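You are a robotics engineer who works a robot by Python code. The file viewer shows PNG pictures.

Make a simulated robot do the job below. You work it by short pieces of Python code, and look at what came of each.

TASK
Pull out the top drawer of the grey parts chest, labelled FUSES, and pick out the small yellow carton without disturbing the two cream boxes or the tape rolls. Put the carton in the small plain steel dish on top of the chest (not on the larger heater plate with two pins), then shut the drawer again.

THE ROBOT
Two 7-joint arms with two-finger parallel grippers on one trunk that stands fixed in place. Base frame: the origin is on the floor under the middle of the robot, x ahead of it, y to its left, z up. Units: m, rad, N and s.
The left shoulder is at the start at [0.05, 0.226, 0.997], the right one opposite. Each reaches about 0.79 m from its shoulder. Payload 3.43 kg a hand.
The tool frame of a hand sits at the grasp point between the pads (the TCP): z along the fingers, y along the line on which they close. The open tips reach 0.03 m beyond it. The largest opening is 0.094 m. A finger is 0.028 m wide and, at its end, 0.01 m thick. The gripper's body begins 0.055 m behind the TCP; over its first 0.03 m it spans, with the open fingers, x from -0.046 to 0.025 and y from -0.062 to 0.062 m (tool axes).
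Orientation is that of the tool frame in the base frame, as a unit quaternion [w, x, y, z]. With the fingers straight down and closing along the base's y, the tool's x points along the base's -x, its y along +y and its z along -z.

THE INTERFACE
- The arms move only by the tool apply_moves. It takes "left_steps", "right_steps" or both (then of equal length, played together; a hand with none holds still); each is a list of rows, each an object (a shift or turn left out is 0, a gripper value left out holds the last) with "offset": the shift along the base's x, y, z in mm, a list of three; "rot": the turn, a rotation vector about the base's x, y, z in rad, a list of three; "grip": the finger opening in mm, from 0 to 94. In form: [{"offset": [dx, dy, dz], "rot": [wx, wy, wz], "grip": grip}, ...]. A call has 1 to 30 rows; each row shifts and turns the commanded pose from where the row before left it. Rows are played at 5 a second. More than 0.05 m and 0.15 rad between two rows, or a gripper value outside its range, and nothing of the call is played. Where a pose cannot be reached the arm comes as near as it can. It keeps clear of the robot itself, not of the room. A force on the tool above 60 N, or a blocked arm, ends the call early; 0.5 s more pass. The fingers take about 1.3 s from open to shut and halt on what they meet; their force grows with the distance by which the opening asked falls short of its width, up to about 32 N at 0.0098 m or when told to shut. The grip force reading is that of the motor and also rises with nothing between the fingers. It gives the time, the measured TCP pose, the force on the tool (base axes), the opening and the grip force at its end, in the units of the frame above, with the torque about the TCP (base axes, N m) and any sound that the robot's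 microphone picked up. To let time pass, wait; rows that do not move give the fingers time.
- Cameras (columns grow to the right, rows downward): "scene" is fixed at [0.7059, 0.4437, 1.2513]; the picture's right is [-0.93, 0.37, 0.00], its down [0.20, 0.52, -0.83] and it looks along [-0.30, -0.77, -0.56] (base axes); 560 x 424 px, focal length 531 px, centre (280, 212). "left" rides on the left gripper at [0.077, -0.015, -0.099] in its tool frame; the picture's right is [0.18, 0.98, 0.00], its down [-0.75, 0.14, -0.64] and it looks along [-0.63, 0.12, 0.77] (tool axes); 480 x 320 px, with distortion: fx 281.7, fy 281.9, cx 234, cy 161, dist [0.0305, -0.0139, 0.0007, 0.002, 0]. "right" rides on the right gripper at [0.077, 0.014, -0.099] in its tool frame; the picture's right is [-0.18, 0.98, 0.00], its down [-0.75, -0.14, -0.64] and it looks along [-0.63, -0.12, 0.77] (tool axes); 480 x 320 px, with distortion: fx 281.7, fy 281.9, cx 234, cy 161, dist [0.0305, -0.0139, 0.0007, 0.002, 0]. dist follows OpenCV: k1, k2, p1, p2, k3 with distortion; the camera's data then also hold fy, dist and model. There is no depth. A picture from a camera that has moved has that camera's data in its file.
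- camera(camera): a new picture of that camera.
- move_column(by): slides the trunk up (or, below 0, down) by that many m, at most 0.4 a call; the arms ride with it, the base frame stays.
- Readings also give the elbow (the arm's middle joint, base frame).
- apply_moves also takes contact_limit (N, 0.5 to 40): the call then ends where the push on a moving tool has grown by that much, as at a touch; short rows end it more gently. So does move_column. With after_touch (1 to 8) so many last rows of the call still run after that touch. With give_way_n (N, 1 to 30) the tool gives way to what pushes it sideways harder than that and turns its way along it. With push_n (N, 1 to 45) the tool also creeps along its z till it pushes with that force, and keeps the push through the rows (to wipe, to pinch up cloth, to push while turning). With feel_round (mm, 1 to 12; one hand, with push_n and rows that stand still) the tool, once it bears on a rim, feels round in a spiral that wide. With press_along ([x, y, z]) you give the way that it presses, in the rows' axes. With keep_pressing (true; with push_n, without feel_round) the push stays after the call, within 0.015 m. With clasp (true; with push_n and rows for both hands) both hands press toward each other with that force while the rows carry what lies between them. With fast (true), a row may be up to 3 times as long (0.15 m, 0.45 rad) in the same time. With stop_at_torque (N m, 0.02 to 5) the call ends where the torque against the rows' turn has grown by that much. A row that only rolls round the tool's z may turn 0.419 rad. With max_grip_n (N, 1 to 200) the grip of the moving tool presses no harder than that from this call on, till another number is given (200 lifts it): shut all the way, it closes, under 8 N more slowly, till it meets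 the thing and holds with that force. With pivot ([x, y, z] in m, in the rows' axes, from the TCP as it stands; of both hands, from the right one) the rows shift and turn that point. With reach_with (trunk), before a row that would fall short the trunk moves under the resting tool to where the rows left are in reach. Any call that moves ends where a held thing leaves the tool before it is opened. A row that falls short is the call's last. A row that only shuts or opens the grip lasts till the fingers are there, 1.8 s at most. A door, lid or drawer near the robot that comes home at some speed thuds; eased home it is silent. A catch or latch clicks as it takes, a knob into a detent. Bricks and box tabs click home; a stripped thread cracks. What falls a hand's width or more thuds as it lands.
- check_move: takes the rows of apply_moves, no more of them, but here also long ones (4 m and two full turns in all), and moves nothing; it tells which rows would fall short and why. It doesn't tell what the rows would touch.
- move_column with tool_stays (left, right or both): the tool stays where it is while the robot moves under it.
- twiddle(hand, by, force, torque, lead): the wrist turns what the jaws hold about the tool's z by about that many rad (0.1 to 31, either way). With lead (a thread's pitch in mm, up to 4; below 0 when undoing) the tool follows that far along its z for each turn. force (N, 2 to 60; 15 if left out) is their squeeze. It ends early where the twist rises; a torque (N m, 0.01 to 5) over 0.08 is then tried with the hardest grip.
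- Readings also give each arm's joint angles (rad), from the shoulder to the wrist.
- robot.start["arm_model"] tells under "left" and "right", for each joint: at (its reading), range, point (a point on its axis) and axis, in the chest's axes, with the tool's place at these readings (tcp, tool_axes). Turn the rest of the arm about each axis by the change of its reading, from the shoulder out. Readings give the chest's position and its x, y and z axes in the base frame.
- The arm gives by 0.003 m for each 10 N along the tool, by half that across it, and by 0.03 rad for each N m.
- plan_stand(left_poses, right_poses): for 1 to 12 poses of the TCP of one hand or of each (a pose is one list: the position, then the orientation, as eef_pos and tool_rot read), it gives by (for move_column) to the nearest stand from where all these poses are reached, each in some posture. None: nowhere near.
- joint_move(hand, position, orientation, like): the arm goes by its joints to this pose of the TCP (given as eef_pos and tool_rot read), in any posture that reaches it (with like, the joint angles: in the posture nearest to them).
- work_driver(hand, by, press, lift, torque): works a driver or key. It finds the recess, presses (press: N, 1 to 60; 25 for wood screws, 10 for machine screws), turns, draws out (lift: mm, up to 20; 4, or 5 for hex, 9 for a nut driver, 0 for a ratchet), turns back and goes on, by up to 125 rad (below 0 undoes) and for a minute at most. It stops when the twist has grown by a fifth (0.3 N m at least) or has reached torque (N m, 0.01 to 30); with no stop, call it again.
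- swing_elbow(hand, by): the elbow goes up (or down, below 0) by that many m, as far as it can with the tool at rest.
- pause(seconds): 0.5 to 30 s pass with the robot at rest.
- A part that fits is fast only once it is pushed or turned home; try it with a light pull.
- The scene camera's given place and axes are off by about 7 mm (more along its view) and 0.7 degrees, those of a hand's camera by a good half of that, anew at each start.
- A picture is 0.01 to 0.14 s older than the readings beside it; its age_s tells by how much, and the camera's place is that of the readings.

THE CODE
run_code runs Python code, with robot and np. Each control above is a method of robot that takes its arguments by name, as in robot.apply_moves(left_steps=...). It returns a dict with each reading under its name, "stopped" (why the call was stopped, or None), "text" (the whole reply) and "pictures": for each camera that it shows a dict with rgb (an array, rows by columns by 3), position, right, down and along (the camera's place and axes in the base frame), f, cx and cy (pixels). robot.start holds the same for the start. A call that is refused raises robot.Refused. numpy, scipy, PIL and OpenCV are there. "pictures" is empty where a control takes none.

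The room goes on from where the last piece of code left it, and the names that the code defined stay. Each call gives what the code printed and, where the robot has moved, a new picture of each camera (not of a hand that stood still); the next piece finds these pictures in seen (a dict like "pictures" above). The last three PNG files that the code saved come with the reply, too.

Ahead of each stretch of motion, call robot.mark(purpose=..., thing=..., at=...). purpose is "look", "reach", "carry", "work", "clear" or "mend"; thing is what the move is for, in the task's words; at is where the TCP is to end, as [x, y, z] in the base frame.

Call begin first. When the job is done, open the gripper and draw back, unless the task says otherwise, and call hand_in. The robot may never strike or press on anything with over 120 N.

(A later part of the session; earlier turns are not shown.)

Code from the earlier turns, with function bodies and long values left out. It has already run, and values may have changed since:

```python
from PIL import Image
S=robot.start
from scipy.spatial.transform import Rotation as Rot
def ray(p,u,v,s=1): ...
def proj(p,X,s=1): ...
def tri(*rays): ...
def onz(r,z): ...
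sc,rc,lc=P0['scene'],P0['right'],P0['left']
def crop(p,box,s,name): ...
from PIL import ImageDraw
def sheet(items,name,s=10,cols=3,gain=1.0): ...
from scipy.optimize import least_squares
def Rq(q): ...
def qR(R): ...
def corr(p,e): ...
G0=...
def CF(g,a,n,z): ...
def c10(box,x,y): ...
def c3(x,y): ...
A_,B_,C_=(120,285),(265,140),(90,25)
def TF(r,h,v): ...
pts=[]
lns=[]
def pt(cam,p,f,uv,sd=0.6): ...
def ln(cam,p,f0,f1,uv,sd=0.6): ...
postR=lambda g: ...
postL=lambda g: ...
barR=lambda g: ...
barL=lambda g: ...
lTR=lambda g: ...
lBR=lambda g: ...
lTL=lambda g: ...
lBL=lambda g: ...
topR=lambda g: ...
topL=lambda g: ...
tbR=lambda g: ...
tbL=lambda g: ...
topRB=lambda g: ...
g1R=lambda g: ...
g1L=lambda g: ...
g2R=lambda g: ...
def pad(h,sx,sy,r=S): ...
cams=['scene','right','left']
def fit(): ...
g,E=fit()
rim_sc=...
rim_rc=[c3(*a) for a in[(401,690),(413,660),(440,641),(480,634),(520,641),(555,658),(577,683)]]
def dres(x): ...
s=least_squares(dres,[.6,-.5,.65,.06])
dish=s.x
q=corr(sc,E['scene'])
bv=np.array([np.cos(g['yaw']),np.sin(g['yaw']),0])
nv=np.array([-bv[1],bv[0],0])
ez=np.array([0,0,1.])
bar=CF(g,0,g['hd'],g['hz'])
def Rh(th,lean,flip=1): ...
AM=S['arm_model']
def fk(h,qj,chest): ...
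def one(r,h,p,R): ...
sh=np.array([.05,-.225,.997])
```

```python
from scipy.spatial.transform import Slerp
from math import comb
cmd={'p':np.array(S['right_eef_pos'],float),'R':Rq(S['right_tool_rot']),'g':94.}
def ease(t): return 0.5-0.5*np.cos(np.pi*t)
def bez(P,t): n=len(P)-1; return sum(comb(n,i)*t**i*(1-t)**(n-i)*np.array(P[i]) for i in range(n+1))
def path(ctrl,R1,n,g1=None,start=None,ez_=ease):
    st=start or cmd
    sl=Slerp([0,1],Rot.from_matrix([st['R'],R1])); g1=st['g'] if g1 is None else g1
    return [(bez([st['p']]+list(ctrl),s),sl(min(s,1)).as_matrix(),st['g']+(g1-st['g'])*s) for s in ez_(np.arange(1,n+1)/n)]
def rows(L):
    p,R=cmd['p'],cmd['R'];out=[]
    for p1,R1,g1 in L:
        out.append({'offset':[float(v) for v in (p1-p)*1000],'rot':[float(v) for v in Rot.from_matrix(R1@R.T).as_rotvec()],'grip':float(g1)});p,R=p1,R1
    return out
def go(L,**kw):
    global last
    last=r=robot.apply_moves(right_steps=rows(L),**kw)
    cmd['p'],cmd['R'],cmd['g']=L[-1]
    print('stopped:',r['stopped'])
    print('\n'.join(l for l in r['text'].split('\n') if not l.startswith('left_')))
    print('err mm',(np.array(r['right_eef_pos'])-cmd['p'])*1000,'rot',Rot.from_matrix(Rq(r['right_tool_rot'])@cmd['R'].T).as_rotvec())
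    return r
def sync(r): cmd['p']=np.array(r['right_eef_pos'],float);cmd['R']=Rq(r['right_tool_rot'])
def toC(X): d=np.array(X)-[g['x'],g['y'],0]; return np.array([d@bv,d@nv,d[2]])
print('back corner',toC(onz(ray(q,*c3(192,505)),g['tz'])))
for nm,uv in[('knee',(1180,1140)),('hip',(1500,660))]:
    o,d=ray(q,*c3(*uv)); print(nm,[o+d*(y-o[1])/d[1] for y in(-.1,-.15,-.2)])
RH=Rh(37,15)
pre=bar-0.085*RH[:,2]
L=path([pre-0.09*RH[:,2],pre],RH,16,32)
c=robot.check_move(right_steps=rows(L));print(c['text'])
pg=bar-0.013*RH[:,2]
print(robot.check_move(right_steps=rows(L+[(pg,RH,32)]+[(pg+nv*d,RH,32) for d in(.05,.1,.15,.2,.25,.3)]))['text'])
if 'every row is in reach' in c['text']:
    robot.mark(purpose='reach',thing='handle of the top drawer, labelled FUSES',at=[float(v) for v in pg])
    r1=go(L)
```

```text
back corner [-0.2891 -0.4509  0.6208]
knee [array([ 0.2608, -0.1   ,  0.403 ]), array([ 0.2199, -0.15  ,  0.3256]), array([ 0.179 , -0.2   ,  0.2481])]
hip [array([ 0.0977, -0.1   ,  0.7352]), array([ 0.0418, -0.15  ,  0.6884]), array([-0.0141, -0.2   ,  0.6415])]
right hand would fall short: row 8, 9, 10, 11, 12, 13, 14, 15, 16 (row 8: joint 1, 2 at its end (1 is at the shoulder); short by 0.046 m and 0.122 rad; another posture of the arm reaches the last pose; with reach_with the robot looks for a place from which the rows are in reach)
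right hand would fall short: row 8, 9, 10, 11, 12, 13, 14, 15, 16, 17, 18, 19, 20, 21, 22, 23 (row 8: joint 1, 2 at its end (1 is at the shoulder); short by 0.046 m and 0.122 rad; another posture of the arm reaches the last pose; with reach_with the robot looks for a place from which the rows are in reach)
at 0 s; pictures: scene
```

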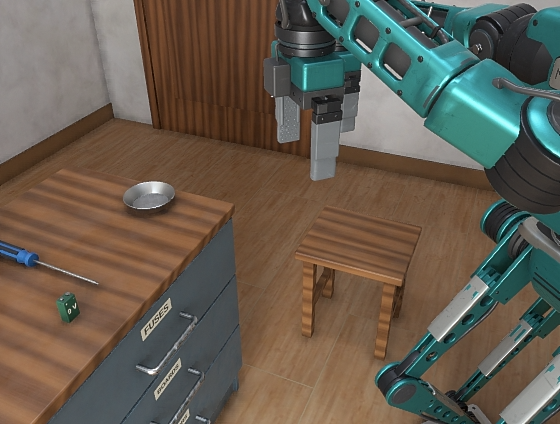

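```python
chest=np.array(S['chest position'])
rng_=np.array(AM['right']['range'])
def ik(p,R,q0,w=0.01,chest=chest):
    def f(x):
        t,Rt,_=fk('right',x,chest)
        return np.r_[(t-p)*3,Rot.from_matrix(Rt@R.T).as_rotvec(),w*(x-q0)]
    s=least_squares(f,np.clip(q0,rng_[:,0]+1e-3,rng_[:,1]-1e-3),bounds=(rng_[:,0],rng_[:,1]))
    return s.x,np.linalg.norm(s.fun[:6])
q0=np.array(S['right_joint angles'])
for name,ctrl in[('straight',[pre]),('mild',[pre-0.04*RH[:,2],pre]),('fwd',[cmd['p']+[0.13,0.0,-0.12],pre-0.05*RH[:,2],pre])]:
    L=path(ctrl,RH,16,32)
    print(name,robot.check_move(right_steps=rows(L+[(pg,RH,32)]+[(pg+nv*d,RH,32) for d in(.05,.1,.15,.2,.25,.3)]))['text'])
qq=q0
for p,R,_ in L+[(pg,RH,32)]+[(pg+nv*d,RH,32) for d in(.05,.1,.15,.2,.25,.3)]:
    qq,e=ik(p,R,qq);print(qq.round(2),round(e,4),fk('right',qq,chest)[2][3].round(3),toC(p).round(3))
```

```text
straight right hand would fall short: row 9, 10, 11, 12, 13, 14, 15, 16, 17, 18, 19, 20, 21, 22, 23 (row 9: joint 1, 2 at its end (1 is at the shoulder); short by 0.012 m and 0.035 rad; another posture of the arm reaches the last pose; with reach_with the robot looks for a place from which the rows are in reach)
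mild right hand would fall short: row 7, 8, 9, 10, 11, 12, 13, 14, 15, 16, 17, 18, 19, 20, 21, 22, 23 (row 7: joint 1, 2 at its end (1 is at the shoulder); short by 0.01 m and 0.017 rad; another posture of the arm reaches the last pose; with reach_with the robot looks for a place from which the rows are in reach)
fwd right hand would fall short: row 8, 9, 10, 11, 12, 13, 14, 15, 16, 17, 18, 19, 20, 21, 22, 23 (row 8: joint 1, 2 at its end (1 is at the shoulder); short by 0.007 m and 0.017 rad; another posture of the arm reaches the last pose; with reach_with the robot looks for a place from which the rows are in reach)
[-0.19  1.45  0.49  2.31  1.68 -1.87  0.71] 0.0 [ 0.063 -0.528  0.967] [-0.329  0.202  0.866]
[-0.21  1.51  0.44  2.3   1.64 -1.78  0.68] 0.0001 [ 0.066 -0.529  0.984] [-0.321  0.195  0.856]
[-0.31  1.64  0.4   2.28  1.6  -1.6   0.66] 0.0001 [ 0.076 -0.528  1.018] [-0.306  0.184  0.839]
[-0.49  1.81  0.41  2.26  1.54 -1.38  0.68] 0.0001 [ 0.103 -0.519  1.058] [-0.285  0.172  0.815]
[-0.7   1.98  0.46  2.21  1.44 -1.2   0.75] 0.0001 [ 0.147 -0.5    1.085] [-0.257  0.159  0.786]
[-0.91  2.16  0.52  2.14  1.3  -1.07  0.86] 0.0001 [ 0.2   -0.472  1.092] [-0.223  0.149  0.752]
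[-1.09  2.33  0.57  2.04  1.15 -1.01  0.98] 0.0001 [ 0.251 -0.438  1.082] [-0.186  0.14   0.716]
[-1.15  2.57  0.47  1.94  1.05 -0.88  1.13] 0.0272 [ 0.295 -0.383  1.086] [-0.147  0.134  0.681]
[-1.15  2.57  0.45  1.94  0.92 -0.85  1.13] 0.1722 [ 0.295 -0.383  1.086] [-0.111  0.129  0.648]
[-1.15  2.57  0.44  1.93  0.81 -0.84  1.12] 0.2984 [ 0.295 -0.383  1.086] [-0.08   0.125  0.62 ]
[-1.15  2.57  0.42  1.93  0.7  -0.83  1.11] 0.3989 [ 0.294 -0.384  1.086] [-0.056  0.121  0.597]
[-1.15  2.57  0.41  1.93  0.61 -0.83  1.11] 0.4716 [ 0.294 -0.384  1.086] [-0.039  0.116  0.581]
[-1.15  2.57  0.39  1.93  0.53 -0.83  1.1 ] 0.5189 [ 0.294 -0.384  1.086] [-0.029  0.111  0.57 ]
[-1.15  2.57  0.38  1.93  0.47 -0.83  1.1 ] 0.546 [ 0.294 -0.384  1.085] [-0.024  0.107  0.564]
[-1.15  2.57  0.37  1.93  0.44 -0.83  1.1 ] 0.5592 [ 0.294 -0.384  1.085] [-0.022  0.104  0.561]
[-1.15  2.57  0.37  1.93  0.42 -0.83  1.1 ] 0.5629 [ 0.294 -0.384  1.085] [-0.022  0.103  0.56 ]
[-1.15  2.57  0.32  1.82  0.41 -0.7   1.1 ] 0.6863 [ 0.294 -0.385  1.085] [-0.003  0.047  0.518]
[-1.15  2.57  0.35  1.9   0.41 -0.77  1.11] 0.6884 [ 0.294 -0.385  1.085] [-0.003  0.097  0.518]
[-1.15  2.57  0.38  1.99  0.42 -0.84  1.12] 0.7032 [ 0.294 -0.384  1.085] [-0.003  0.147  0.518]
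[-1.15  2.57  0.41  2.07  0.43 -0.9   1.13] 0.7302 [ 0.294 -0.384  1.086] [-0.003  0.197  0.518]
[-1.15  2.57  0.44  2.15  0.44 -0.96  1.14] 0.7685 [ 0.295 -0.383  1.086] [-0.003  0.247  0.518]
[-1.15  2.57  0.48  2.23  0.46 -1.01  1.14] 0.8173 [ 0.295 -0.383  1.087] [-0.003  0.297  0.518]
[-1.15  2.57  0.51  2.3   0.48 -1.05  1.15] 0.8755 [ 0.295 -0.382  1.087] [-0.003  0.347  0.518]
at 0 s; pictures: scene
```

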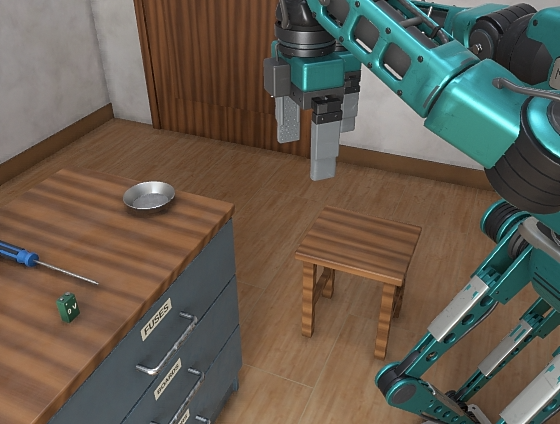

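```python
def path2(ctrl,R1,n,g1=None,r0=0.,r1=1.,start=None,g0=0.,ge=1.):
    st=start or cmd
    sl=Slerp([0,1],Rot.from_matrix([st['R'],R1])); g1=st['g'] if g1 is None else g1
    T=np.arange(1,n+1)/n
    return [(bez([st['p']]+list(ctrl),ease(t)),sl(ease(np.clip((t-r0)/(r1-r0),0,1))).as_matrix(),st['g']+(g1-st['g'])*np.clip((t-g0)/(ge-g0),0,1)) for t in T]
tail=[(pg,RH,32)]+[(pg+nv*d,RH,32) for d in(.05,.1,.15,.2,.25,.3)]
for name,ctrl,r0 in[('straight',[pre],.2),('mild',[pre-0.04*RH[:,2],pre],.2),('fwd',[cmd['p']+[0.10,0.0,-0.14],pre-0.05*RH[:,2],pre],.2)]:
    L=path2(ctrl,RH,18,32,r0)
    print(name,robot.check_move(right_steps=rows(L+tail))['text'])
    qq=q0
    for p,R,_ in L+tail:
        qq,e=ik(p,R,qq)
        if name=='fwd': print(qq.round(2),round(e,4),fk('right',qq,chest)[2][3].round(3),toC(p).round(3))
    print(qq)
```

```text
straight right hand would fall short: row 11, 12, 13, 14, 15, 16, 17, 18, 19, 20, 21, 22, 23, 24, 25 (row 11: joint 1, 2 at its end (1 is at the shoulder); short by 0.035 m and 0.122 rad; another posture of the arm reaches the last pose; with reach_with the robot looks for a place from which the rows are in reach)
[-1.1519  2.5656  0.5106  2.2982  0.4751 -1.0502  1.1532]
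mild right hand would fall short: row 8, 9, 10, 11, 12, 13, 14, 15, 16, 17, 18, 19, 20, 21, 22, 23, 24, 25 (row 8: joint 1, 2 at its end (1 is at the shoulder); short by 0.008 m and 0.017 rad; another posture of the arm reaches the last pose; with reach_with the robot looks for a place from which the rows are in reach)
[-1.1519  2.5656  0.5106  2.2982  0.4751 -1.0502  1.1532]
fwd right hand would fall short: row 10, 11, 12, 13, 14, 15, 16, 17, 18, 19, 20, 21, 22, 23, 24, 25 (row 10: joint 1, 2 at its end (1 is at the shoulder); short by 0.045 m and 0.14 rad; another posture of the arm reaches the last pose; with reach_with the robot looks for a place from which the rows are in reach)
[-0.19  1.44  0.49  2.31  1.68 -1.88  0.71] 0.0 [ 0.062 -0.528  0.965] [-0.33   0.203  0.867]
[-0.2   1.47  0.45  2.29  1.66 -1.82  0.7 ] 0.0 [ 0.063 -0.528  0.972] [-0.325  0.199  0.857]
[-0.25  1.55  0.39  2.27  1.65 -1.7   0.69] 0.0001 [ 0.068 -0.529  0.993] [-0.315  0.192  0.842]
[-0.37  1.68  0.37  2.23  1.65 -1.5   0.69] 0.0001 [ 0.083 -0.526  1.029] [-0.301  0.183  0.821]
[-0.56  1.84  0.41  2.18  1.64 -1.3   0.71] 0.0001 [ 0.113 -0.516  1.063] [-0.281  0.174  0.795]
[-0.76  2.    0.46  2.12  1.6  -1.13  0.75] 0.0001 [ 0.156 -0.497  1.082] [-0.255  0.165  0.766]
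[-0.94  2.16  0.51  2.05  1.52 -1.    0.83] 0.0001 [ 0.204 -0.472  1.088] [-0.224  0.156  0.735]
[-1.1   2.32  0.56  1.96  1.4  -0.92  0.92] 0.0001 [ 0.249 -0.44   1.08 ] [-0.19   0.148  0.704]
[-1.15  2.57  0.46  1.86  1.34 -0.77  1.05] 0.0069 [ 0.295 -0.383  1.086] [-0.155  0.142  0.673]
[-1.15  2.57  0.46  1.88  1.18 -0.77  1.08] 0.1377 [ 0.295 -0.383  1.086] [-0.121  0.136  0.645]
[-1.15  2.57  0.45  1.89  1.03 -0.77  1.1 ] 0.2553 [ 0.295 -0.383  1.086] [-0.091  0.13   0.621]
[-1.15  2.57  0.44  1.9   0.89 -0.78  1.11] 0.3541 [ 0.295 -0.383  1.086] [-0.066  0.125  0.601]
[-1.15  2.57  0.43  1.91  0.76 -0.79  1.11] 0.4315 [ 0.294 -0.384  1.086] [-0.047  0.12   0.586]
[-1.15  2.57  0.41  1.92  0.65 -0.8   1.1 ] 0.4876 [ 0.294 -0.384  1.086] [-0.035  0.115  0.575]
[-1.15  2.57  0.4   1.92  0.55 -0.81  1.1 ] 0.525 [ 0.294 -0.384  1.086] [-0.027  0.11   0.568]
[-1.15  2.57  0.38  1.92  0.48 -0.82  1.1 ] 0.5477 [ 0.294 -0.384  1.085] [-0.024  0.106  0.563]
[-1.15  2.57  0.37  1.93  0.44 -0.83  1.1 ] 0.5594 [ 0.294 -0.384  1.085] [-0.022  0.104  0.561]
[-1.15  2.57  0.37  1.93  0.42 -0.83  1.1 ] 0.5629 [ 0.294 -0.384  1.085] [-0.022  0.103  0.56 ]
[-1.15  2.57  0.32  1.82  0.41 -0.7   1.1 ] 0.6863 [ 0.294 -0.385  1.085] [-0.003  0.047  0.518]
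[-1.15  2.57  0.35  1.9   0.41 -0.77  1.11] 0.6884 [ 0.294 -0.385  1.085] [-0.003  0.097  0.518]
[-1.15  2.57  0.38  1.99  0.42 -0.84  1.12] 0.7032 [ 0.294 -0.384  1.085] [-0.003  0.147  0.518]
[-1.15  2.57  0.41  2.07  0.43 -0.9   1.13] 0.7302 [ 0.294 -0.384  1.086] [-0.003  0.197  0.518]
[-1.15  2.57  0.44  2.15  0.44 -0.96  1.14] 0.7685 [ 0.295 -0.383  1.086] [-0.003  0.247  0.518]
[-1.15  2.57  0.48  2.23  0.46 -1.01  1.14] 0.8173 [ 0.295 -0.383  1.087] [-0.003  0.297  0.518]
[-1.15  2.57  0.51  2.3   0.48 -1.05  1.15] 0.8755 [ 0.295 -0.382  1.087] [-0.003  0.347  0.518]
[-1.1519  2.5656  0.5106  2.2982  0.4751 -1.0502  1.1532]
at 0 s; pictures: scene
```

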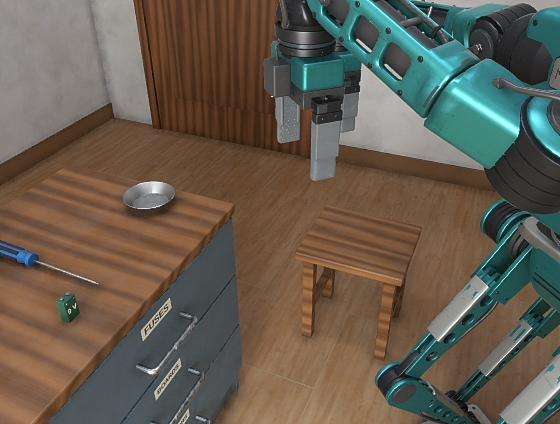

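```python
def ik_q(p,R,q0,j,val):
    def f(x):
        t,Rt,_=fk('right',x,chest)
        return np.r_[(t-p)*3,Rot.from_matrix(Rt@R.T).as_rotvec(),0.3*(x[j]-val)]
    s=least_squares(f,q0,bounds=(rng_[:,0],rng_[:,1]));return s.x,np.linalg.norm(s.fun)
HANDPTS=np.array([[x,y,z] for x in(-.014,.014) for y in(-.057,.057) for z in(.03,)]+[[x,y,z] for x in(-.05,.03) for y in(-.062,.062) for z in(-.055,-.13)]+[[.1,y,z] for y in(-.015,.04) for z in(-.08,-.12)])
for v in(0.5,0.8,1.1,1.4,1.7,2.0):
    qq,e=ik_q(pre,RH,np.array([.6,.4,1.,1.,1.5,-.8,.7]),2,v)
    print('q3',v,qq.round(2),round(e,4),'elbow',fk('right',qq,chest)[2][3].round(3))
    mn=9;dev=0
    for t in np.linspace(0,1,21):
        p,R,_=fk('right',q0+(qq-q0)*t,chest)
        for h in HANDPTS:
            c=toC(p+R@h); mn=min(mn,np.linalg.norm([max(abs(c[0])-.31,0),max(c[1],0),max(c[2]-.621,0)]))
    print('   clearance',round(mn,3))
    q2=qq
    for p,R,_ in tail:
        q2,e=ik(p,R,q2)
    print('   end of pull',q2.round(2),round(e,4),fk('right',q2,chest)[2][3].round(3))
for name,ctrl,r0 in[('down',[cmd['p']+[0.04,0.0,-0.25],pre-0.08*RH[:,2],pre],.15),('down2',[cmd['p']+[0.08,-0.02,-0.25],pre-0.08*RH[:,2]+[-.03,-.05,-.02],pre],.25)]:
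    L=path2(ctrl,RH,18,32,r0)
    print(name,robot.check_move(right_steps=rows(L+tail))['text'])
    qq=q0
    for p,R,_ in L+tail:
        qq,e=ik(p,R,qq)
        print(qq.round(2),round(e,4),fk('right',qq,chest)[2][3].round(3),toC(p).round(3))
```

```text
q3 0.5 [ 0.32 -0.4   0.36  1.2   2.17  0.52  2.37] 0.0477 elbow [ 0.156 -0.113  0.735]
   clearance 0.0
   end of pull [-0.16 -0.4  -0.37  1.37  1.84  0.9   3.  ] 0.0733 [ 0.024 -0.1    0.721]
q3 0.8 [ 0.37 -0.4   0.44  1.13  2.16  0.47  2.34] 0.1261 elbow [ 0.169 -0.114  0.739]
   clearance 0.0
   end of pull [-0.16 -0.4  -0.37  1.37  1.84  0.9   3.  ] 0.0733 [ 0.024 -0.1    0.721]
q3 1.1 [ 0.48 -0.4   0.61  0.97  2.    0.36  2.4 ] 0.1995 elbow [ 0.196 -0.117  0.753]
   clearance 0.0
   end of pull [-0.16 -0.4  -0.37  1.37  1.84  0.9   3.  ] 0.0733 [ 0.024 -0.1    0.721]
q3 1.4 [ 0.78 -0.4   1.22  0.63  0.91  0.21  3.  ] 0.2301 elbow [ 0.257 -0.124  0.798]
   clearance 0.0
   end of pull [-0.16 -0.4  -0.37  1.37  1.84  0.9   3.  ] 0.0733 [ 0.024 -0.1    0.721]
q3 1.7 [ 0.91 -0.4   1.73  0.53  2.76 -0.3   0.73] 0.2221 elbow [ 0.275 -0.125  0.818]
   clearance 0.0
   end of pull [ 0.53 -0.4   2.57  0.03  1.56 -0.9   1.04] 0.3713 [ 0.18  -0.116  0.744]
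q3 2.0 [ 1.17 -0.4   2.4   0.84  1.33 -0.35  1.61] 0.2082 elbow [ 0.307 -0.119  0.873]
   clearance 0.0
   end of pull [ 0.53 -0.4   2.57  0.03  1.56 -0.9   1.04] 0.3713 [ 0.18  -0.116  0.744]
down right hand would fall short: row 9, 10, 11, 12, 13, 14, 15, 16, 17, 18, 19, 20, 21, 22, 23, 24, 25 (row 9: joint 1, 2 at its end (1 is at the shoulder); short by 0.023 m and 0.07 rad; another posture of the arm reaches the last pose; with reach_with the robot looks for a place from which the rows are in reach)
[-0.19  1.43  0.49  2.31  1.67 -1.89  0.71] 0.0 [ 0.061 -0.527  0.961] [-0.331  0.204  0.864]
[-0.22  1.42  0.46  2.32  1.62 -1.85  0.7 ] 0.0 [ 0.06  -0.527  0.956] [-0.328  0.202  0.848]
[-0.25  1.43  0.38  2.31  1.55 -1.76  0.69] 0.0 [ 0.059 -0.527  0.957] [-0.323  0.199  0.823]
[-0.32  1.54  0.27  2.3   1.5  -1.55  0.7 ] 0.0002 [ 0.067 -0.529  0.987] [-0.313  0.196  0.791]
[-0.59  1.77  0.31  2.27  1.46 -1.25  0.76] 0.0002 [ 0.102 -0.522  1.041] [-0.297  0.191  0.757]
[-0.85  1.96  0.4   2.22  1.36 -1.05  0.88] 0.0001 [ 0.155 -0.503  1.065] [-0.274  0.186  0.722]
[-1.06  2.14  0.48  2.14  1.24 -0.95  1.01] 0.0001 [ 0.209 -0.475  1.066] [-0.245  0.18   0.69 ]
[-1.15  2.4   0.43  2.05  1.14 -0.82  1.19] 0.0002 [ 0.267 -0.424  1.074] [-0.211  0.173  0.662]
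[-1.15  2.57  0.37  2.    1.07 -0.74  1.28] 0.0714 [ 0.294 -0.384  1.085] [-0.174  0.166  0.639]
[-1.15  2.57  0.39  1.98  0.99 -0.77  1.24] 0.1841 [ 0.294 -0.384  1.086] [-0.137  0.159  0.62 ]
[-1.15  2.57  0.41  1.97  0.9  -0.79  1.2 ] 0.2838 [ 0.294 -0.384  1.086] [-0.103  0.15   0.605]
[-1.15  2.57  0.42  1.96  0.8  -0.81  1.16] 0.3675 [ 0.294 -0.384  1.086] [-0.075  0.141  0.593]
[-1.15  2.57  0.42  1.95  0.71 -0.82  1.14] 0.4344 [ 0.294 -0.384  1.086] [-0.053  0.132  0.584]
[-1.15  2.57  0.41  1.94  0.62 -0.82  1.12] 0.485 [ 0.294 -0.384  1.086] [-0.038  0.123  0.576]
[-1.15  2.57  0.4   1.93  0.54 -0.83  1.1 ] 0.5211 [ 0.294 -0.384  1.086] [-0.029  0.115  0.569]
[-1.15  2.57  0.38  1.93  0.48 -0.83  1.1 ] 0.545 [ 0.294 -0.384  1.085] [-0.025  0.108  0.564]
[-1.15  2.57  0.37  1.93  0.44 -0.83  1.1 ] 0.5585 [ 0.294 -0.384  1.085] [-0.023  0.104  0.561]
[-1.15  2.57  0.37  1.93  0.42 -0.83  1.1 ] 0.5629 [ 0.294 -0.384  1.085] [-0.022  0.103  0.56 ]
[-1.15  2.57  0.32  1.82  0.41 -0.7   1.1 ] 0.6863 [ 0.294 -0.385  1.085] [-0.003  0.047  0.518]
[-1.15  2.57  0.35  1.9   0.41 -0.77  1.11] 0.6884 [ 0.294 -0.385  1.085] [-0.003  0.097  0.518]
[-1.15  2.57  0.38  1.99  0.42 -0.84  1.12] 0.7032 [ 0.294 -0.384  1.085] [-0.003  0.147  0.518]
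[-1.15  2.57  0.41  2.07  0.43 -0.9   1.13] 0.7302 [ 0.294 -0.384  1.086] [-0.003  0.197  0.518]
[-1.15  2.57  0.44  2.15  0.44 -0.96  1.14] 0.7685 [ 0.295 -0.383  1.086] [-0.003  0.247  0.518]
[-1.15  2.57  0.48  2.23  0.46 -1.01  1.14] 0.8173 [ 0.295 -0.383  1.087] [-0.003  0.297  0.518]
[-1.15  2.57  0.51  2.3   0.48 -1.05  1.15] 0.8755 [ 0.295 -0.382  1.087] [-0.003  0.347  0.518]
down2 right hand would fall short: row 9, 10, 11, 12, 13, 14, 15, 16, 17, 18, 19, 20, 21, 22, 23, 24, 25 (row 9: joint 1, 2 at its end (1 is at the shoulder); short by 0.013 m and 0.035 rad; another posture of the arm reaches the last pose; with reach_with the robot looks for a place from which the rows are in reach)
[-0.19  1.43  0.49  2.31  1.67 -1.88  0.71] 0.0 [ 0.061 -0.527  0.962] [-0.33   0.203  0.864]
[-0.22  1.43  0.45  2.3   1.62 -1.83  0.69] 0.0 [ 0.06  -0.527  0.96 ] [-0.327  0.199  0.848]
[-0.25  1.46  0.37  2.28  1.56 -1.73  0.67] 0.0001 [ 0.062 -0.528  0.966] [-0.321  0.192  0.822]
[-0.36  1.59  0.29  2.24  1.54 -1.5   0.68] 0.0002 [ 0.073 -0.529  1.002] [-0.311  0.183  0.791]
[-0.61  1.79  0.33  2.17  1.55 -1.23  0.7 ] 0.0002 [ 0.107 -0.52   1.044] [-0.296  0.174  0.755]
[-0.85  1.95  0.4   2.1   1.52 -1.03  0.76] 0.0001 [ 0.153 -0.504  1.063] [-0.276  0.166  0.72 ]
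[-1.04  2.11  0.46  2.02  1.44 -0.89  0.85] 0.0001 [ 0.201 -0.481  1.064] [-0.251  0.158  0.686]
[-1.15  2.32  0.43  1.94  1.36 -0.75  0.97] 0.0001 [ 0.252 -0.442  1.067] [-0.222  0.151  0.656]
[-1.15  2.57  0.29  1.89  1.28 -0.59  1.14] 0.0449 [ 0.294 -0.386  1.085] [-0.19   0.145  0.631]
[-1.15  2.57  0.33  1.91  1.13 -0.64  1.18] 0.1531 [ 0.294 -0.385  1.085] [-0.157  0.14   0.611]
[-1.15  2.57  0.36  1.92  1.   -0.69  1.19] 0.2512 [ 0.294 -0.385  1.085] [-0.126  0.134  0.596]
[-1.15  2.57  0.37  1.93  0.87 -0.74  1.18] 0.3371 [ 0.294 -0.384  1.085] [-0.097  0.129  0.585]
[-1.15  2.57  0.38  1.93  0.75 -0.77  1.17] 0.4091 [ 0.294 -0.384  1.085] [-0.073  0.123  0.576]
[-1.15  2.57  0.38  1.93  0.64 -0.8   1.14] 0.4665 [ 0.294 -0.384  1.085] [-0.053  0.117  0.57 ]
[-1.15  2.57  0.38  1.93  0.55 -0.81  1.12] 0.5097 [ 0.294 -0.384  1.085] [-0.039  0.112  0.566]
[-1.15  2.57  0.38  1.93  0.48 -0.82  1.11] 0.5397 [ 0.294 -0.384  1.085] [-0.029  0.107  0.563]
[-1.15  2.57  0.37  1.93  0.44 -0.83  1.1 ] 0.5572 [ 0.294 -0.384  1.085] [-0.024  0.104  0.561]
[-1.15  2.57  0.37  1.93  0.42 -0.83  1.1 ] 0.5629 [ 0.294 -0.384  1.085] [-0.022  0.103  0.56 ]
[-1.15  2.57  0.32  1.82  0.41 -0.7   1.1 ] 0.6863 [ 0.294 -0.385  1.085] [-0.003  0.047  0.518]
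[-1.15  2.57  0.35  1.9   0.41 -0.77  1.11] 0.6884 [ 0.294 -0.385  1.085] [-0.003  0.097  0.518]
[-1.15  2.57  0.38  1.99  0.42 -0.84  1.12] 0.7032 [ 0.294 -0.384  1.085] [-0.003  0.147  0.518]
[-1.15  2.57  0.41  2.07  0.43 -0.9   1.13] 0.7302 [ 0.294 -0.384  1.086] [-0.003  0.197  0.518]
[-1.15  2.57  0.44  2.15  0.44 -0.96  1.14] 0.7685 [ 0.295 -0.383  1.086] [-0.003  0.247  0.518]
[-1.15  2.57  0.48  2.23  0.46 -1.01  1.14] 0.8173 [ 0.295 -0.383  1.087] [-0.003  0.297  0.518]
[-1.15  2.57  0.51  2.3   0.48 -1.05  1.15] 0.8755 [ 0.295 -0.382  1.087] [-0.003  0.347  0.518]
at 0 s; pictures: scene
```

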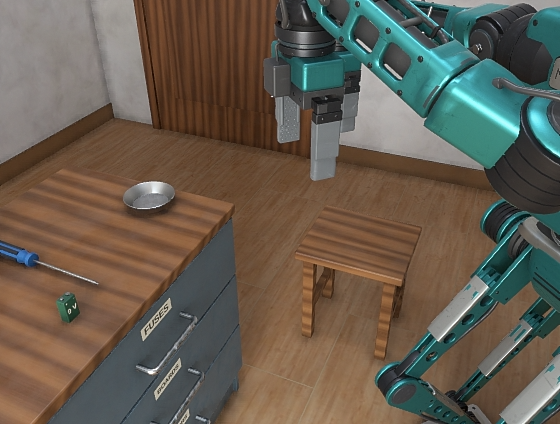

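```python
def clear(p,R):
    mn=9
    for h in HANDPTS:
        c=toC(p+R@h); mn=min(mn,np.linalg.norm([max(abs(c[0])-.31,0),max(c[1],0),max(c[2]-.621,0)]))
    return mn
sol={}
for v in(0,-0.3,-0.6,-0.9,-1.2,-1.5):
    qq,e=ik_q(pre,RH,np.array([.6,.3,v,1.,1.5,-.8,.7]),2,v);sol[v]=qq
    print('q3',v,qq.round(2),round(e,4),'elbow',fk('right',qq,chest)[2][3].round(3))
    tr=[fk('right',q0+(qq-q0)*t,chest) for t in np.linspace(0,1,11)]
    print('   clearance',[round(float(clear(p,R)),3) for p,R,_ in tr]);print('   mid',tr[5][0])
    q2=qq
    for p,R,_ in tail:
        q2,e=ik(p,R,q2)
    print('   end of pull',q2.round(2),round(e,4),fk('right',q2,chest)[2][3].round(3))
```

```text
q3 0 [ 0.26 -0.19 -0.    1.22 -0.85 -0.73 -0.52] 0.0 elbow [ 0.146 -0.167  0.714]
   clearance [0.273, 0.22, 0.176, 0.132, 0.086, 0.026, 0.0, 0.0, 0.0, 0.0, 0.043]
   mid [ 0.462  -0.4907  0.686 ]
   end of pull [-0.12 -0.4  -0.4   1.25 -1.41 -0.93  0.04] 0.0 [ 0.034 -0.099  0.72 ]
q3 -0.3 [ 0.29  0.01 -0.3   1.22 -0.7  -0.87 -0.31] 0.0 elbow [ 0.155 -0.223  0.711]
   clearance [0.273, 0.219, 0.17, 0.122, 0.078, 0.028, 0.0, 0.0, 0.0, 0.0, 0.043]
   mid [ 0.4545 -0.4659  0.6711]
   end of pull [-0.03 -0.25 -0.62  1.25 -1.2  -1.1   0.1 ] 0.0 [ 0.056 -0.138  0.705]
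q3 -0.6 [ 0.38  0.19 -0.6   1.22 -0.54 -0.99 -0.1 ] 0.0 elbow [ 0.176 -0.271  0.724]
   clearance [0.273, 0.219, 0.167, 0.116, 0.069, 0.024, 0.0, 0.0, 0.0, 0.006, 0.043]
   mid [ 0.4462 -0.4447  0.661 ]
   end of pull [ 0.1  -0.11 -0.87  1.25 -0.97 -1.28  0.2 ] 0.0 [ 0.093 -0.177  0.699]
q3 -0.9 [ 0.51  0.32 -0.9   1.22 -0.37 -1.08  0.09] 0.0 elbow [ 0.203 -0.307  0.747]
   clearance [0.273, 0.22, 0.166, 0.112, 0.06, 0.015, 0.0, 0.0, 0.0, 0.014, 0.043]
   mid [ 0.4384 -0.4236  0.6527]
   end of pull [ 0.25 -0.01 -1.12  1.25 -0.73 -1.42  0.33] 0.0 [ 0.135 -0.205  0.705]
q3 -1.2 [ 0.66  0.41 -1.2   1.22 -0.22 -1.13  0.28] 0.0 elbow [ 0.232 -0.328  0.775]
   clearance [0.273, 0.22, 0.165, 0.11, 0.057, 0.021, 0.013, 0.009, 0.012, 0.024, 0.043]
   mid [ 0.4312 -0.4     0.6442]
   end of pull [ 0.42  0.05 -1.38  1.25 -0.5  -1.53  0.48] 0.0 [ 0.178 -0.22   0.721]
q3 -1.5 [ 0.83  0.44 -1.5   1.22 -0.06 -1.15  0.45] 0.0 elbow [ 0.26  -0.337  0.807]
   clearance [0.273, 0.22, 0.164, 0.11, 0.066, 0.047, 0.041, 0.036, 0.033, 0.036, 0.043]
   mid [ 0.4239 -0.3719  0.6344]
   end of pull [ 0.59  0.06 -1.62  1.25 -0.27 -1.59  0.63] 0.0 [ 0.218 -0.224  0.743]
at 0 s; pictures: none, as the robot has not moved
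```

```python
for back in(0.12,0.15,0.18):
  pre=bar-back*RH[:,2]
  for v in(-1.3,-1.5,-1.7):
    qq,e=ik_q(pre,RH,np.array([.6,.3,v,1.,0,-.8,.7]),2,v);sol[back,v]=qq
    tr=[fk('right',q0+(qq-q0)*t,chest) for t in np.linspace(0,1,11)]
    print(back,'q3',v,qq.round(2),round(e,4),'elbow',fk('right',qq,chest)[2][3].round(3),'end',pre,'mid',tr[5][0],'minz',min(t[0][2] for t in tr).round(3))
    print('   clearance',[round(float(clear(p,R)),3) for p,R,_ in tr])
```

```text
0.12 q3 -1.3 [ 0.69  0.47 -1.3   1.4  -0.17 -1.26  0.33] 0.0 elbow [ 0.233 -0.346  0.786] end [ 0.5496 -0.2002  0.5806] mid [ 0.4156 -0.3815  0.6558] minz 0.574
   clearance [0.273, 0.223, 0.172, 0.122, 0.076, 0.046, 0.037, 0.035, 0.039, 0.051, 0.07]
0.12 q3 -1.5 [ 0.82  0.49 -1.5   1.4  -0.06 -1.28  0.45] 0.0 elbow [ 0.254 -0.351  0.809] end [ 0.5496 -0.2002  0.5806] mid [ 0.4118 -0.3636  0.6512] minz 0.572
   clearance [0.273, 0.223, 0.172, 0.123, 0.083, 0.06, 0.054, 0.051, 0.052, 0.059, 0.07]
0.12 q3 -1.7 [ 0.95  0.49 -1.7   1.4   0.04 -1.28  0.57] 0.0 elbow [ 0.275 -0.35   0.834] end [ 0.5496 -0.2002  0.5806] mid [ 0.4077 -0.3424  0.6458] minz 0.57
   clearance [0.273, 0.223, 0.173, 0.126, 0.093, 0.079, 0.075, 0.071, 0.068, 0.069, 0.07]
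0.15 q3 -1.3 [ 0.68  0.5  -1.3   1.54 -0.17 -1.37  0.32] 0.0 elbow [ 0.227 -0.354  0.785] end [ 0.5277 -0.1893  0.5981] mid [ 0.4045 -0.3736  0.666 ] minz 0.591
   clearance [0.273, 0.226, 0.178, 0.131, 0.089, 0.062, 0.05, 0.05, 0.056, 0.071, 0.093]
0.15 q3 -1.5 [ 0.82  0.52 -1.5   1.54 -0.07 -1.38  0.45] 0.0 elbow [ 0.25  -0.359  0.811] end [ 0.5277 -0.1893  0.5981] mid [ 0.4013 -0.3567  0.663 ] minz 0.591
   clearance [0.273, 0.226, 0.178, 0.133, 0.096, 0.074, 0.066, 0.066, 0.069, 0.079, 0.093]
0.15 q3 -1.7 [ 0.96  0.52 -1.7   1.54  0.04 -1.38  0.57] 0.0 elbow [ 0.272 -0.359  0.837] end [ 0.5277 -0.1893  0.5981] mid [ 0.3981 -0.3362  0.659 ] minz 0.59
   clearance [0.273, 0.226, 0.179, 0.136, 0.105, 0.09, 0.086, 0.084, 0.085, 0.088, 0.093]
0.18 q3 -1.3 [ 0.66  0.52 -1.3   1.66 -0.18 -1.47  0.31] 0.0 elbow [ 0.222 -0.359  0.785] end [ 0.5058 -0.1785  0.6155] mid [ 0.3935 -0.3662  0.6747] minz 0.608
   clearance [0.273, 0.228, 0.182, 0.139, 0.101, 0.077, 0.065, 0.066, 0.075, 0.092, 0.118]
0.18 q3 -1.5 [ 0.81  0.54 -1.5   1.66 -0.07 -1.48  0.44] 0.0 elbow [ 0.247 -0.365  0.812] end [ 0.5058 -0.1785  0.6155] mid [ 0.3909 -0.3499  0.673 ] minz 0.609
   clearance [0.273, 0.228, 0.184, 0.142, 0.108, 0.088, 0.08, 0.08, 0.086, 0.099, 0.118]
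0.18 q3 -1.7 [ 0.96  0.54 -1.7   1.66  0.04 -1.49  0.57] 0.0 elbow [ 0.271 -0.364  0.84 ] end [ 0.5058 -0.1785  0.6155] mid [ 0.3882 -0.3299  0.6703] minz 0.608
   clearance [0.273, 0.229, 0.185, 0.146, 0.117, 0.102, 0.098, 0.098, 0.101, 0.108, 0.118]
at 0 s; pictures: none, as the robot has not moved
```

```python
pre=bar-0.15*RH[:,2]
robot.mark(purpose='reach',thing='handle of the top drawer, labelled FUSES',at=[float(v) for v in pg])
r1=robot.joint_move(hand='right',position=[float(v) for v in pre],orientation=[float(v) for v in qR(RH)],like=[float(v) for v in sol[0.15,-1.7]])
print(r1['text'])
cmd['p'],cmd['R']=pre.copy(),RH.copy()
print((np.array(r1['right_eef_pos'])-pre)*1000)
```

```text
clock: 4.2
left_eef_pos: [0.4648, -0.0849, 0.9646]
left_tool_rot: [-0.001, -0.001, 1.0, 0.0]
left_force: [-1.2, -0.1, -0.3]
left_ft_torque: [0.02, -0.01, 0.0]
left_opening: 0.094
left_finger_force: 0.1
left_joint angles: [1.66, -0.178, -1.091, 1.016, 1.393, -2.011, 1.178]
left_elbow: [0.3452, 0.1549, 1.0315]
right_eef_pos: [0.5268, -0.1896, 0.5984]
right_tool_rot: [0.278, -0.393, 0.798, -0.362]
right_force: [0.4, 0.2, 0.1]
right_ft_torque: [0.01, -0.01, 0.04]
right_opening: 0.0939
right_finger_force: 0.0
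right_joint angles: [0.983, 0.517, -1.737, 1.538, 0.056, -1.379, 0.597]
right_elbow: [0.2742, -0.3589, 0.8418]
trunk travel left (down, up): [-0.025, 0.242]
chest position: [0.0001, 0.0006, 0.9971]
chest axes: [[1.0, 0.0, 0.0], [0.0, 1.0, 0.0], [0.0, 0.0, 1.0]]
[-0.9158 -0.2707  0.343 ]
at 4 s; pictures: scene, right
```

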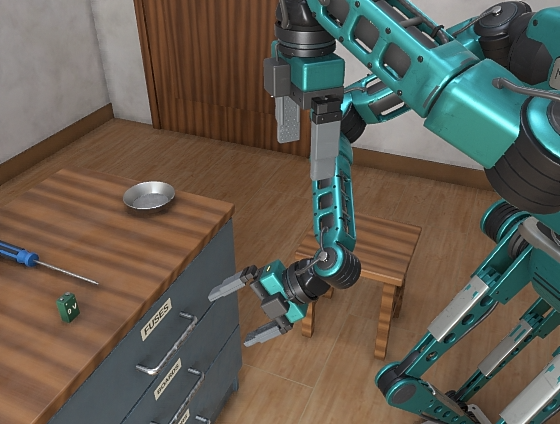

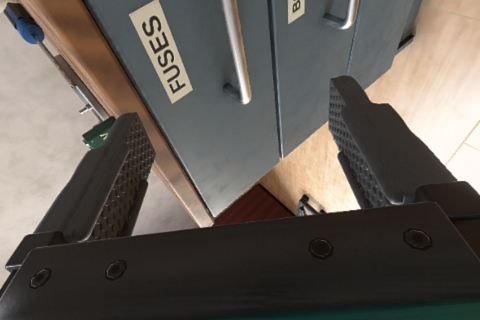

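```python
s1,rc1=seen['scene'],seen['right']
for nm,f in[('lTR',lTR),('lBR',lBR),('lTL',lTL),('lBL',lBL),('postL',postL),('barL',barL),('barR',barR),('g1L',g1L)]: print(nm,proj(corr(rc1,E['right']),f(g)))
for sx in(1,-1):
  for sy in(1,-1): print(sx,sy,proj(corr(s1,E['scene']),pad('right',sx,sy,r1)(g)))
sheet([(rc1,(120,0,280,120))],'a.png',s=9)
sheet([(s1,(195,270,285,360)),(rc1,(250,110,340,200))],'b.png',s=9,cols=2)
```

```text
lTR [126.8563  17.6452]
lBR [155.2122   1.6556]
lTL [171.452  106.8818]
lBL [191.4672  93.085 ]
postL [224.6446  91.4439]
barL [246.5241 106.8158]
barR [215.9134 -49.5074]
g1L [280.7598 162.1919]
1 1 [246.8987 334.6546]
1 -1 [214.9627 293.788 ]
-1 1 [242.9322 344.4743]
-1 -1 [210.0153 302.7409]
at 4 s; pictures: a.png, b.png
```

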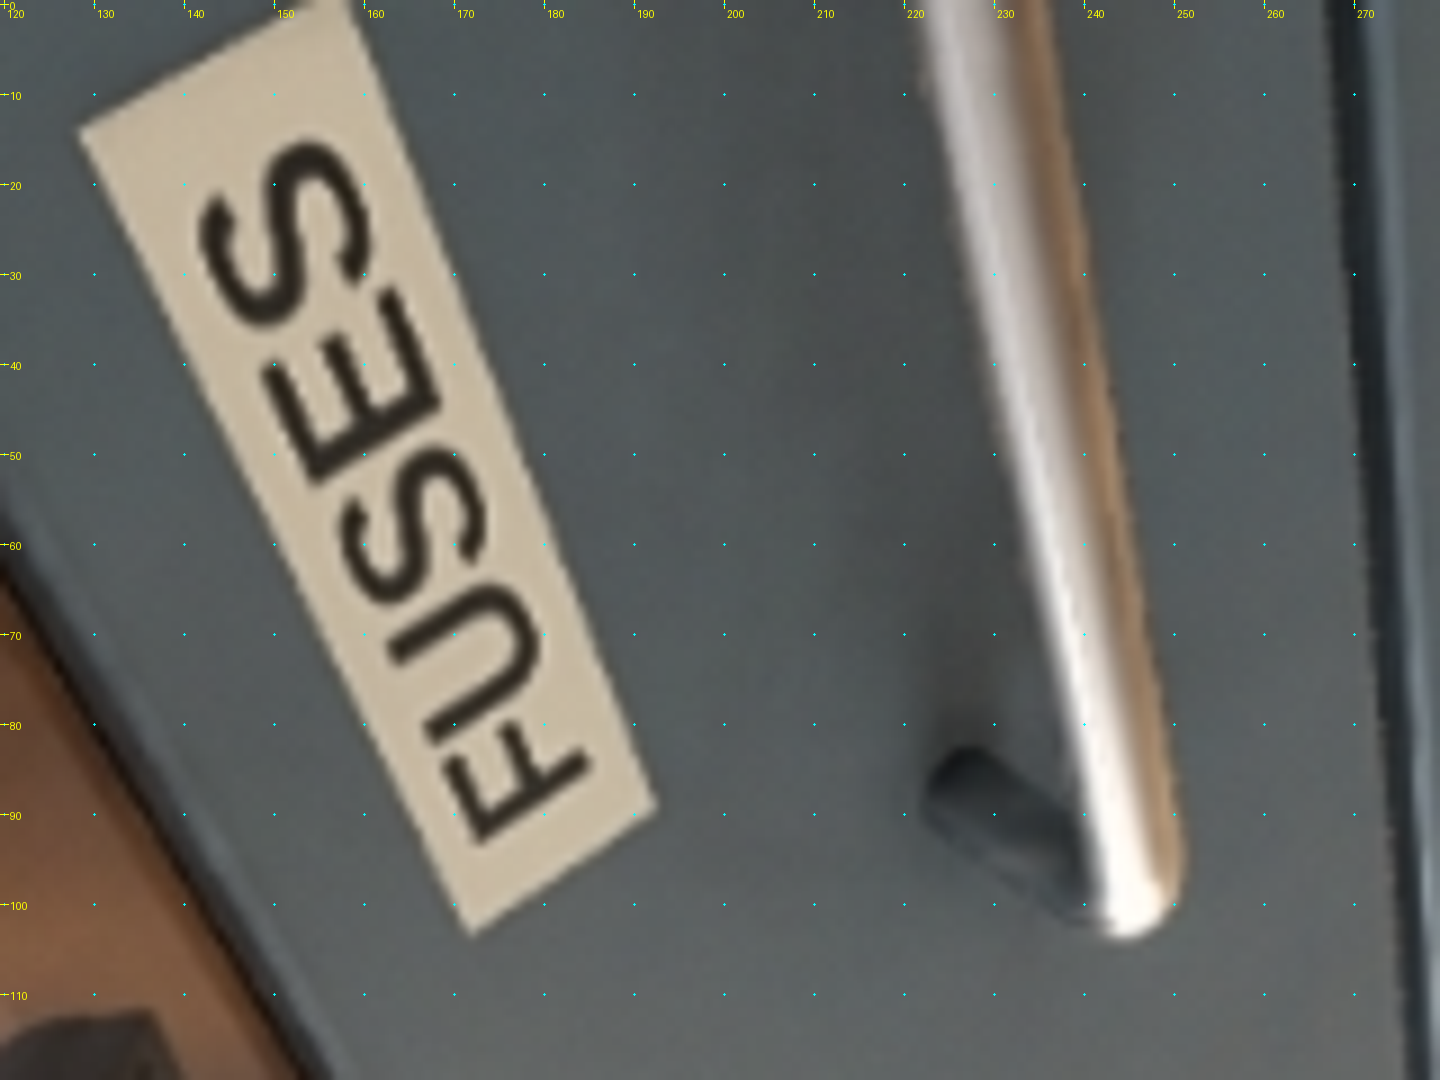

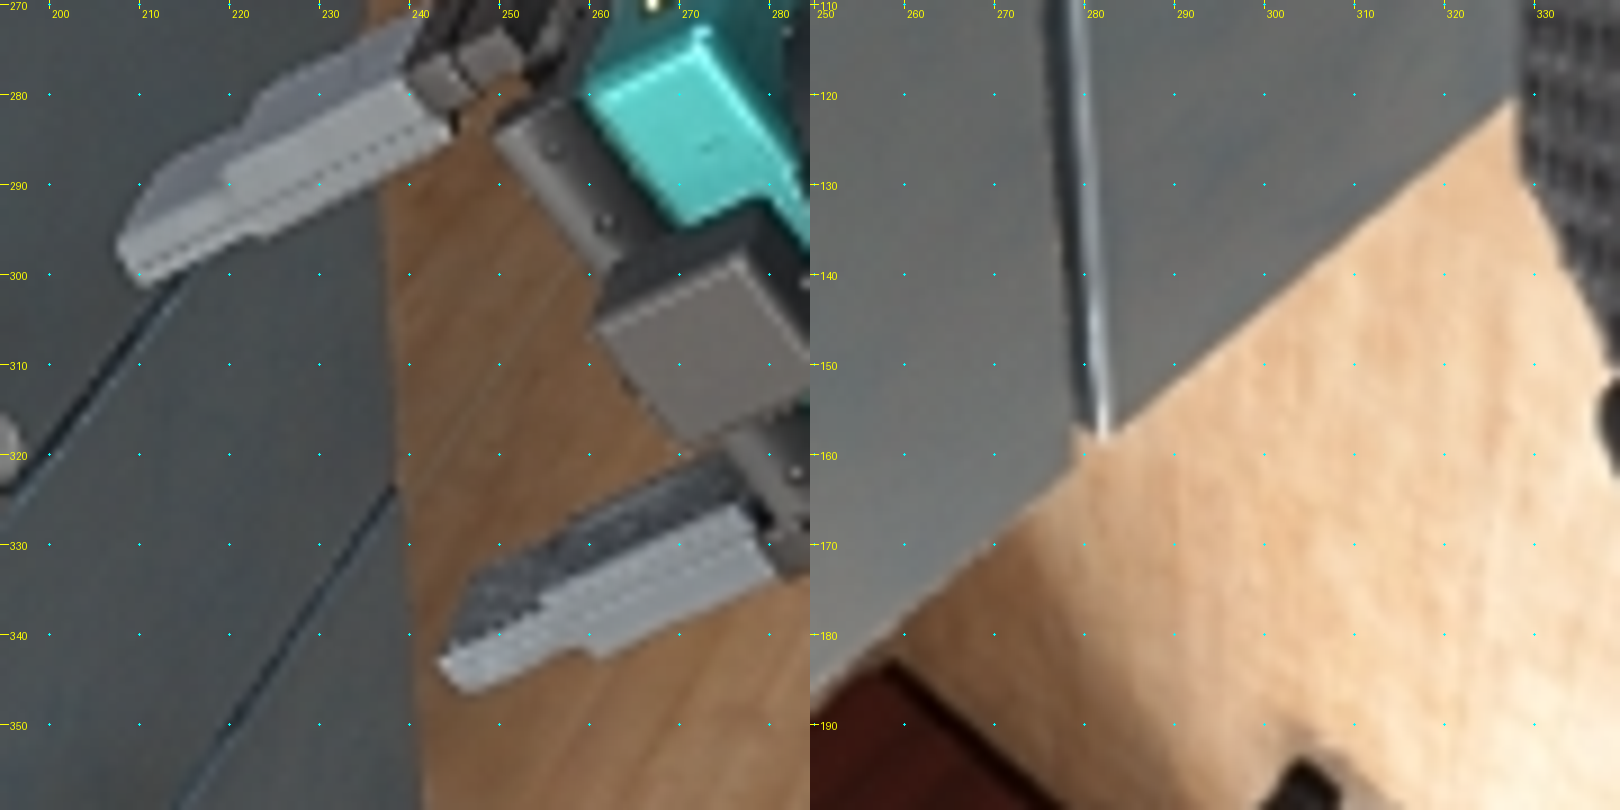

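```python
pt('right',rc1,lTR,(128,14));pt('right',rc1,lTL,(171.7,103.8));pt('right',rc1,lBL,(192.8,89.2));pt('right',rc1,postL,(226.3,87.7),1.2)
ln('right',rc1,barR,barL,(229.6,10));ln('right',rc1,barR,barL,(243.7,80));pt('right',rc1,g1L,(280.5,160.3),1)
pt('scene',s1,pad('right',-1,1,r1),(243,343),.7);pt('scene',s1,pad('right',1,1,r1),(247,333.2),.7);pt('scene',s1,pad('right',-1,-1,r1),(210.3,301.7),.7)
G0=dict(g);g,E=fit()
bv=np.array([np.cos(g['yaw']),np.sin(g['yaw']),0]);nv=np.array([-bv[1],bv[0],0])
bar=CF(g,0,g['hd'],g['hz']);print(bar)
q=corr(rc1,E['right']);print('bar dia',np.linalg.norm(ray(q,222,10)[1]-ray(q,237,7)[1])*np.linalg.norm(bar-0.02*bv-q['position']))
RH=Rh(37,15);pg=bar-0.013*RH[:,2]
for w in(.03,.011): print('tip to front',[toC(pg+RH@np.array([x,-(w/2+.01),.03]))[1].round(4) for x in(-.014,.014)],[toC(pg+RH@np.array([x,-(w/2+.018),.003]))[1].round(4) for x in(-.014,.014)])
L=path2([pg],RH,10,30,ge=0.6)
tail=[(pg+nv*d,RH,30) for d in(.05,.1,.15,.2,.25,.3)]
print(robot.check_move(right_steps=rows(L+tail))['text'])
```

```text
{'x': (0.665, 0.001), 'y': (-0.2721, 0.0006), 'yaw': (0.7836, 0.0031), 'hz': (0.5073, 0.0009), 'hw': (0.0699, 0.0005), 'hd': (0.0375, 0.0009), 'lw': (0.0449, 0.0004), 'l1': (0.5706, 0.0007), 'l0': (0.5447, 0.0008), 'tw': (0.3064, 0.0011), 'tn': (0.002, 0.0014), 'tz': (0.6193, 0.0021), 'tb': (0.5976, 0.0022), 'fw': (0.2925, 0.0012), 'g1': (0.4336, 0.0015), 'g2': (0.2697, 0.0028), 'pw': (0.0136, 0.0002), 'pz': (0.0297, 0.0008), 'py': (0.0473, 0.0004), 'dz': (0.1626, 0.0016)}
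{'scene': array([ 0.0009,  0.0065,  0.0016, -0.0017,  0.    ,  0.0113]), 'right': array([ 0.001 , -0.0027,  0.0032,  0.0036, -0.002 ,  0.0006]), 'left': array([-0.0047, -0.0006, -0.0006,  0.0061, -0.0059, -0.0002])}
rms 0.7258249477775284 max 3.8076245892030967 141
[ 0.6386 -0.2455  0.5073]
bar dia 0.011783740466431481
tip to front [np.float64(0.0122), np.float64(0.0064)] [np.float64(0.0282), np.float64(0.0224)]
tip to front [np.float64(0.0179), np.float64(0.0121)] [np.float64(0.0339), np.float64(0.0281)]
every row is in reach
at 4 s; pictures: scene
```

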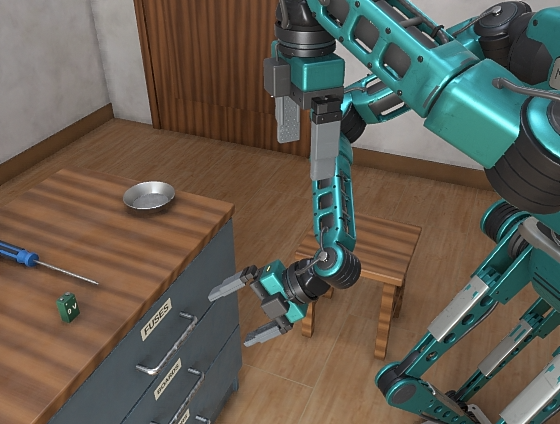

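```python
robot.mark(purpose='reach',thing='handle of the top drawer, labelled FUSES',at=[float(v) for v in pg])
r2=go(path2([pg],RH,12,30,ge=0.35))
```

```text
stopped: None
clock: 7.1
right_eef_pos: [0.6292, -0.2418, 0.5152]
right_tool_rot: [0.277, -0.393, 0.798, -0.364]
right_force: [0.3, 0.8, -0.6]
right_ft_torque: [0.01, 0.01, -0.03]
right_opening: 0.0297
right_finger_force: 0.0
right_joint angles: [0.909, 0.225, -1.698, 0.649, 0.044, -0.791, 0.565]
right_elbow: [0.2865, -0.2741, 0.8113]
right joints allow a turn about the tool's z of: [2.793, -3.84]
trunk travel left (down, up): [-0.025, 0.242]
chest position: [0.0001, 0.0006, 0.9971]
chest axes: [[1.0, 0.0, 0.0], [0.0, 1.0, 0.0], [0.0, 0.0, 1.0]]
err mm [ 0.0974 -0.9926  0.3576] rot [0.0004 0.0004 0.0006]
at 7 s; pictures: scene, right
```

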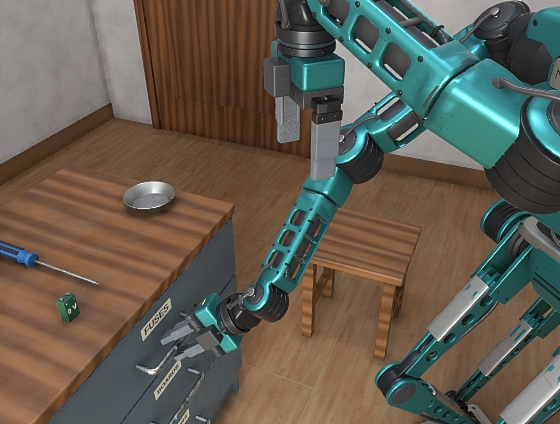

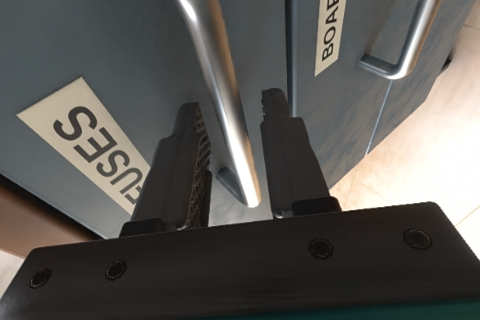

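```python
robot.mark(purpose='reach',thing='handle of the top drawer, labelled FUSES',at=[float(v) for v in pg])
r3=go([(pg,RH,0)])
```

```text
stopped: None
clock: 7.8
right_eef_pos: [0.6291, -0.2418, 0.5149]
right_tool_rot: [0.279, -0.393, 0.798, -0.362]
right_force: [0.2, 0.5, 0.3]
right_mean force: [-0.18, 0.13, -0.18]
right_ft_torque: [0.07, -0.04, -0.05]
right_opening: 0.0116
right_finger_force: 31.8
right_joint angles: [0.909, 0.225, -1.696, 0.649, 0.042, -0.791, 0.569]
right_elbow: [0.2865, -0.2741, 0.8113]
right joints allow a turn about the tool's z of: [2.793, -3.84]
trunk travel left (down, up): [-0.025, 0.242]
chest position: [0.0001, 0.0006, 0.9971]
chest axes: [[1.0, 0.0, -0.0001], [0.0, 1.0, 0.0], [0.0001, 0.0, 1.0]]
err mm [-0.0026 -0.9926  0.0576] rot [ 0.0052 -0.0012  0.0032]
at 8 s; pictures: scene, right
```

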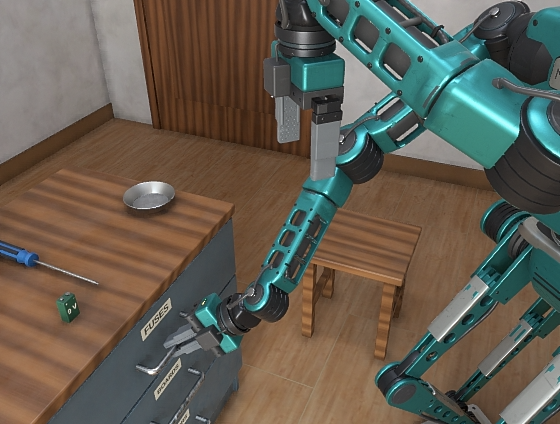

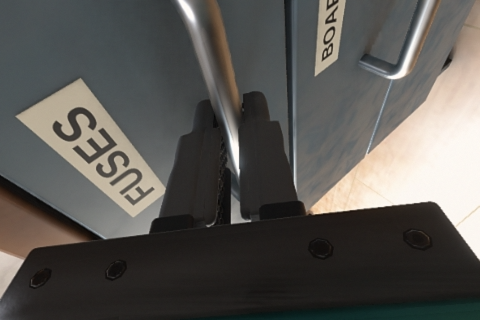

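```python
po=pg+0.22*nv
robot.mark(purpose='work',thing='top drawer, labelled FUSES',at=[float(v) for v in po])
r4=go(path2([po],RH,20,0),contact_limit=25)
lc4=robot.camera(camera='left')['pictures']['left']
Image.fromarray(lc4['rgb']).resize((1440,960),Image.LANCZOS).save('left.png')
```

```text
stopped: None
clock: 17.4
right_eef_pos: [0.474, -0.0867, 0.5149]
right_tool_rot: [0.278, -0.392, 0.798, -0.364]
right_force: [0.5, -2.5, -0.1]
right_ft_torque: [0.04, -0.07, -0.07]
right_opening: 0.0117
right_finger_force: 32.0
right_joint angles: [0.782, 0.168, -1.78, 1.215, -0.065, -1.438, 0.735]
right_elbow: [0.2614, -0.2577, 0.7816]
right joints allow a turn about the tool's z of: [2.793, -4.189]
trunk travel left (down, up): [-0.025, 0.242]
chest position: [0.0002, 0.0005, 0.9973]
chest axes: [[1.0, 0.0, -0.0002], [0.0, 1.0, 0.0001], [0.0002, -0.0001, 1.0]]
err mm [ 0.1857 -1.7308  0.0576] rot [ 0.0018 -0.0019 -0.0002]
at 17 s; pictures: scene, right, left.png
```

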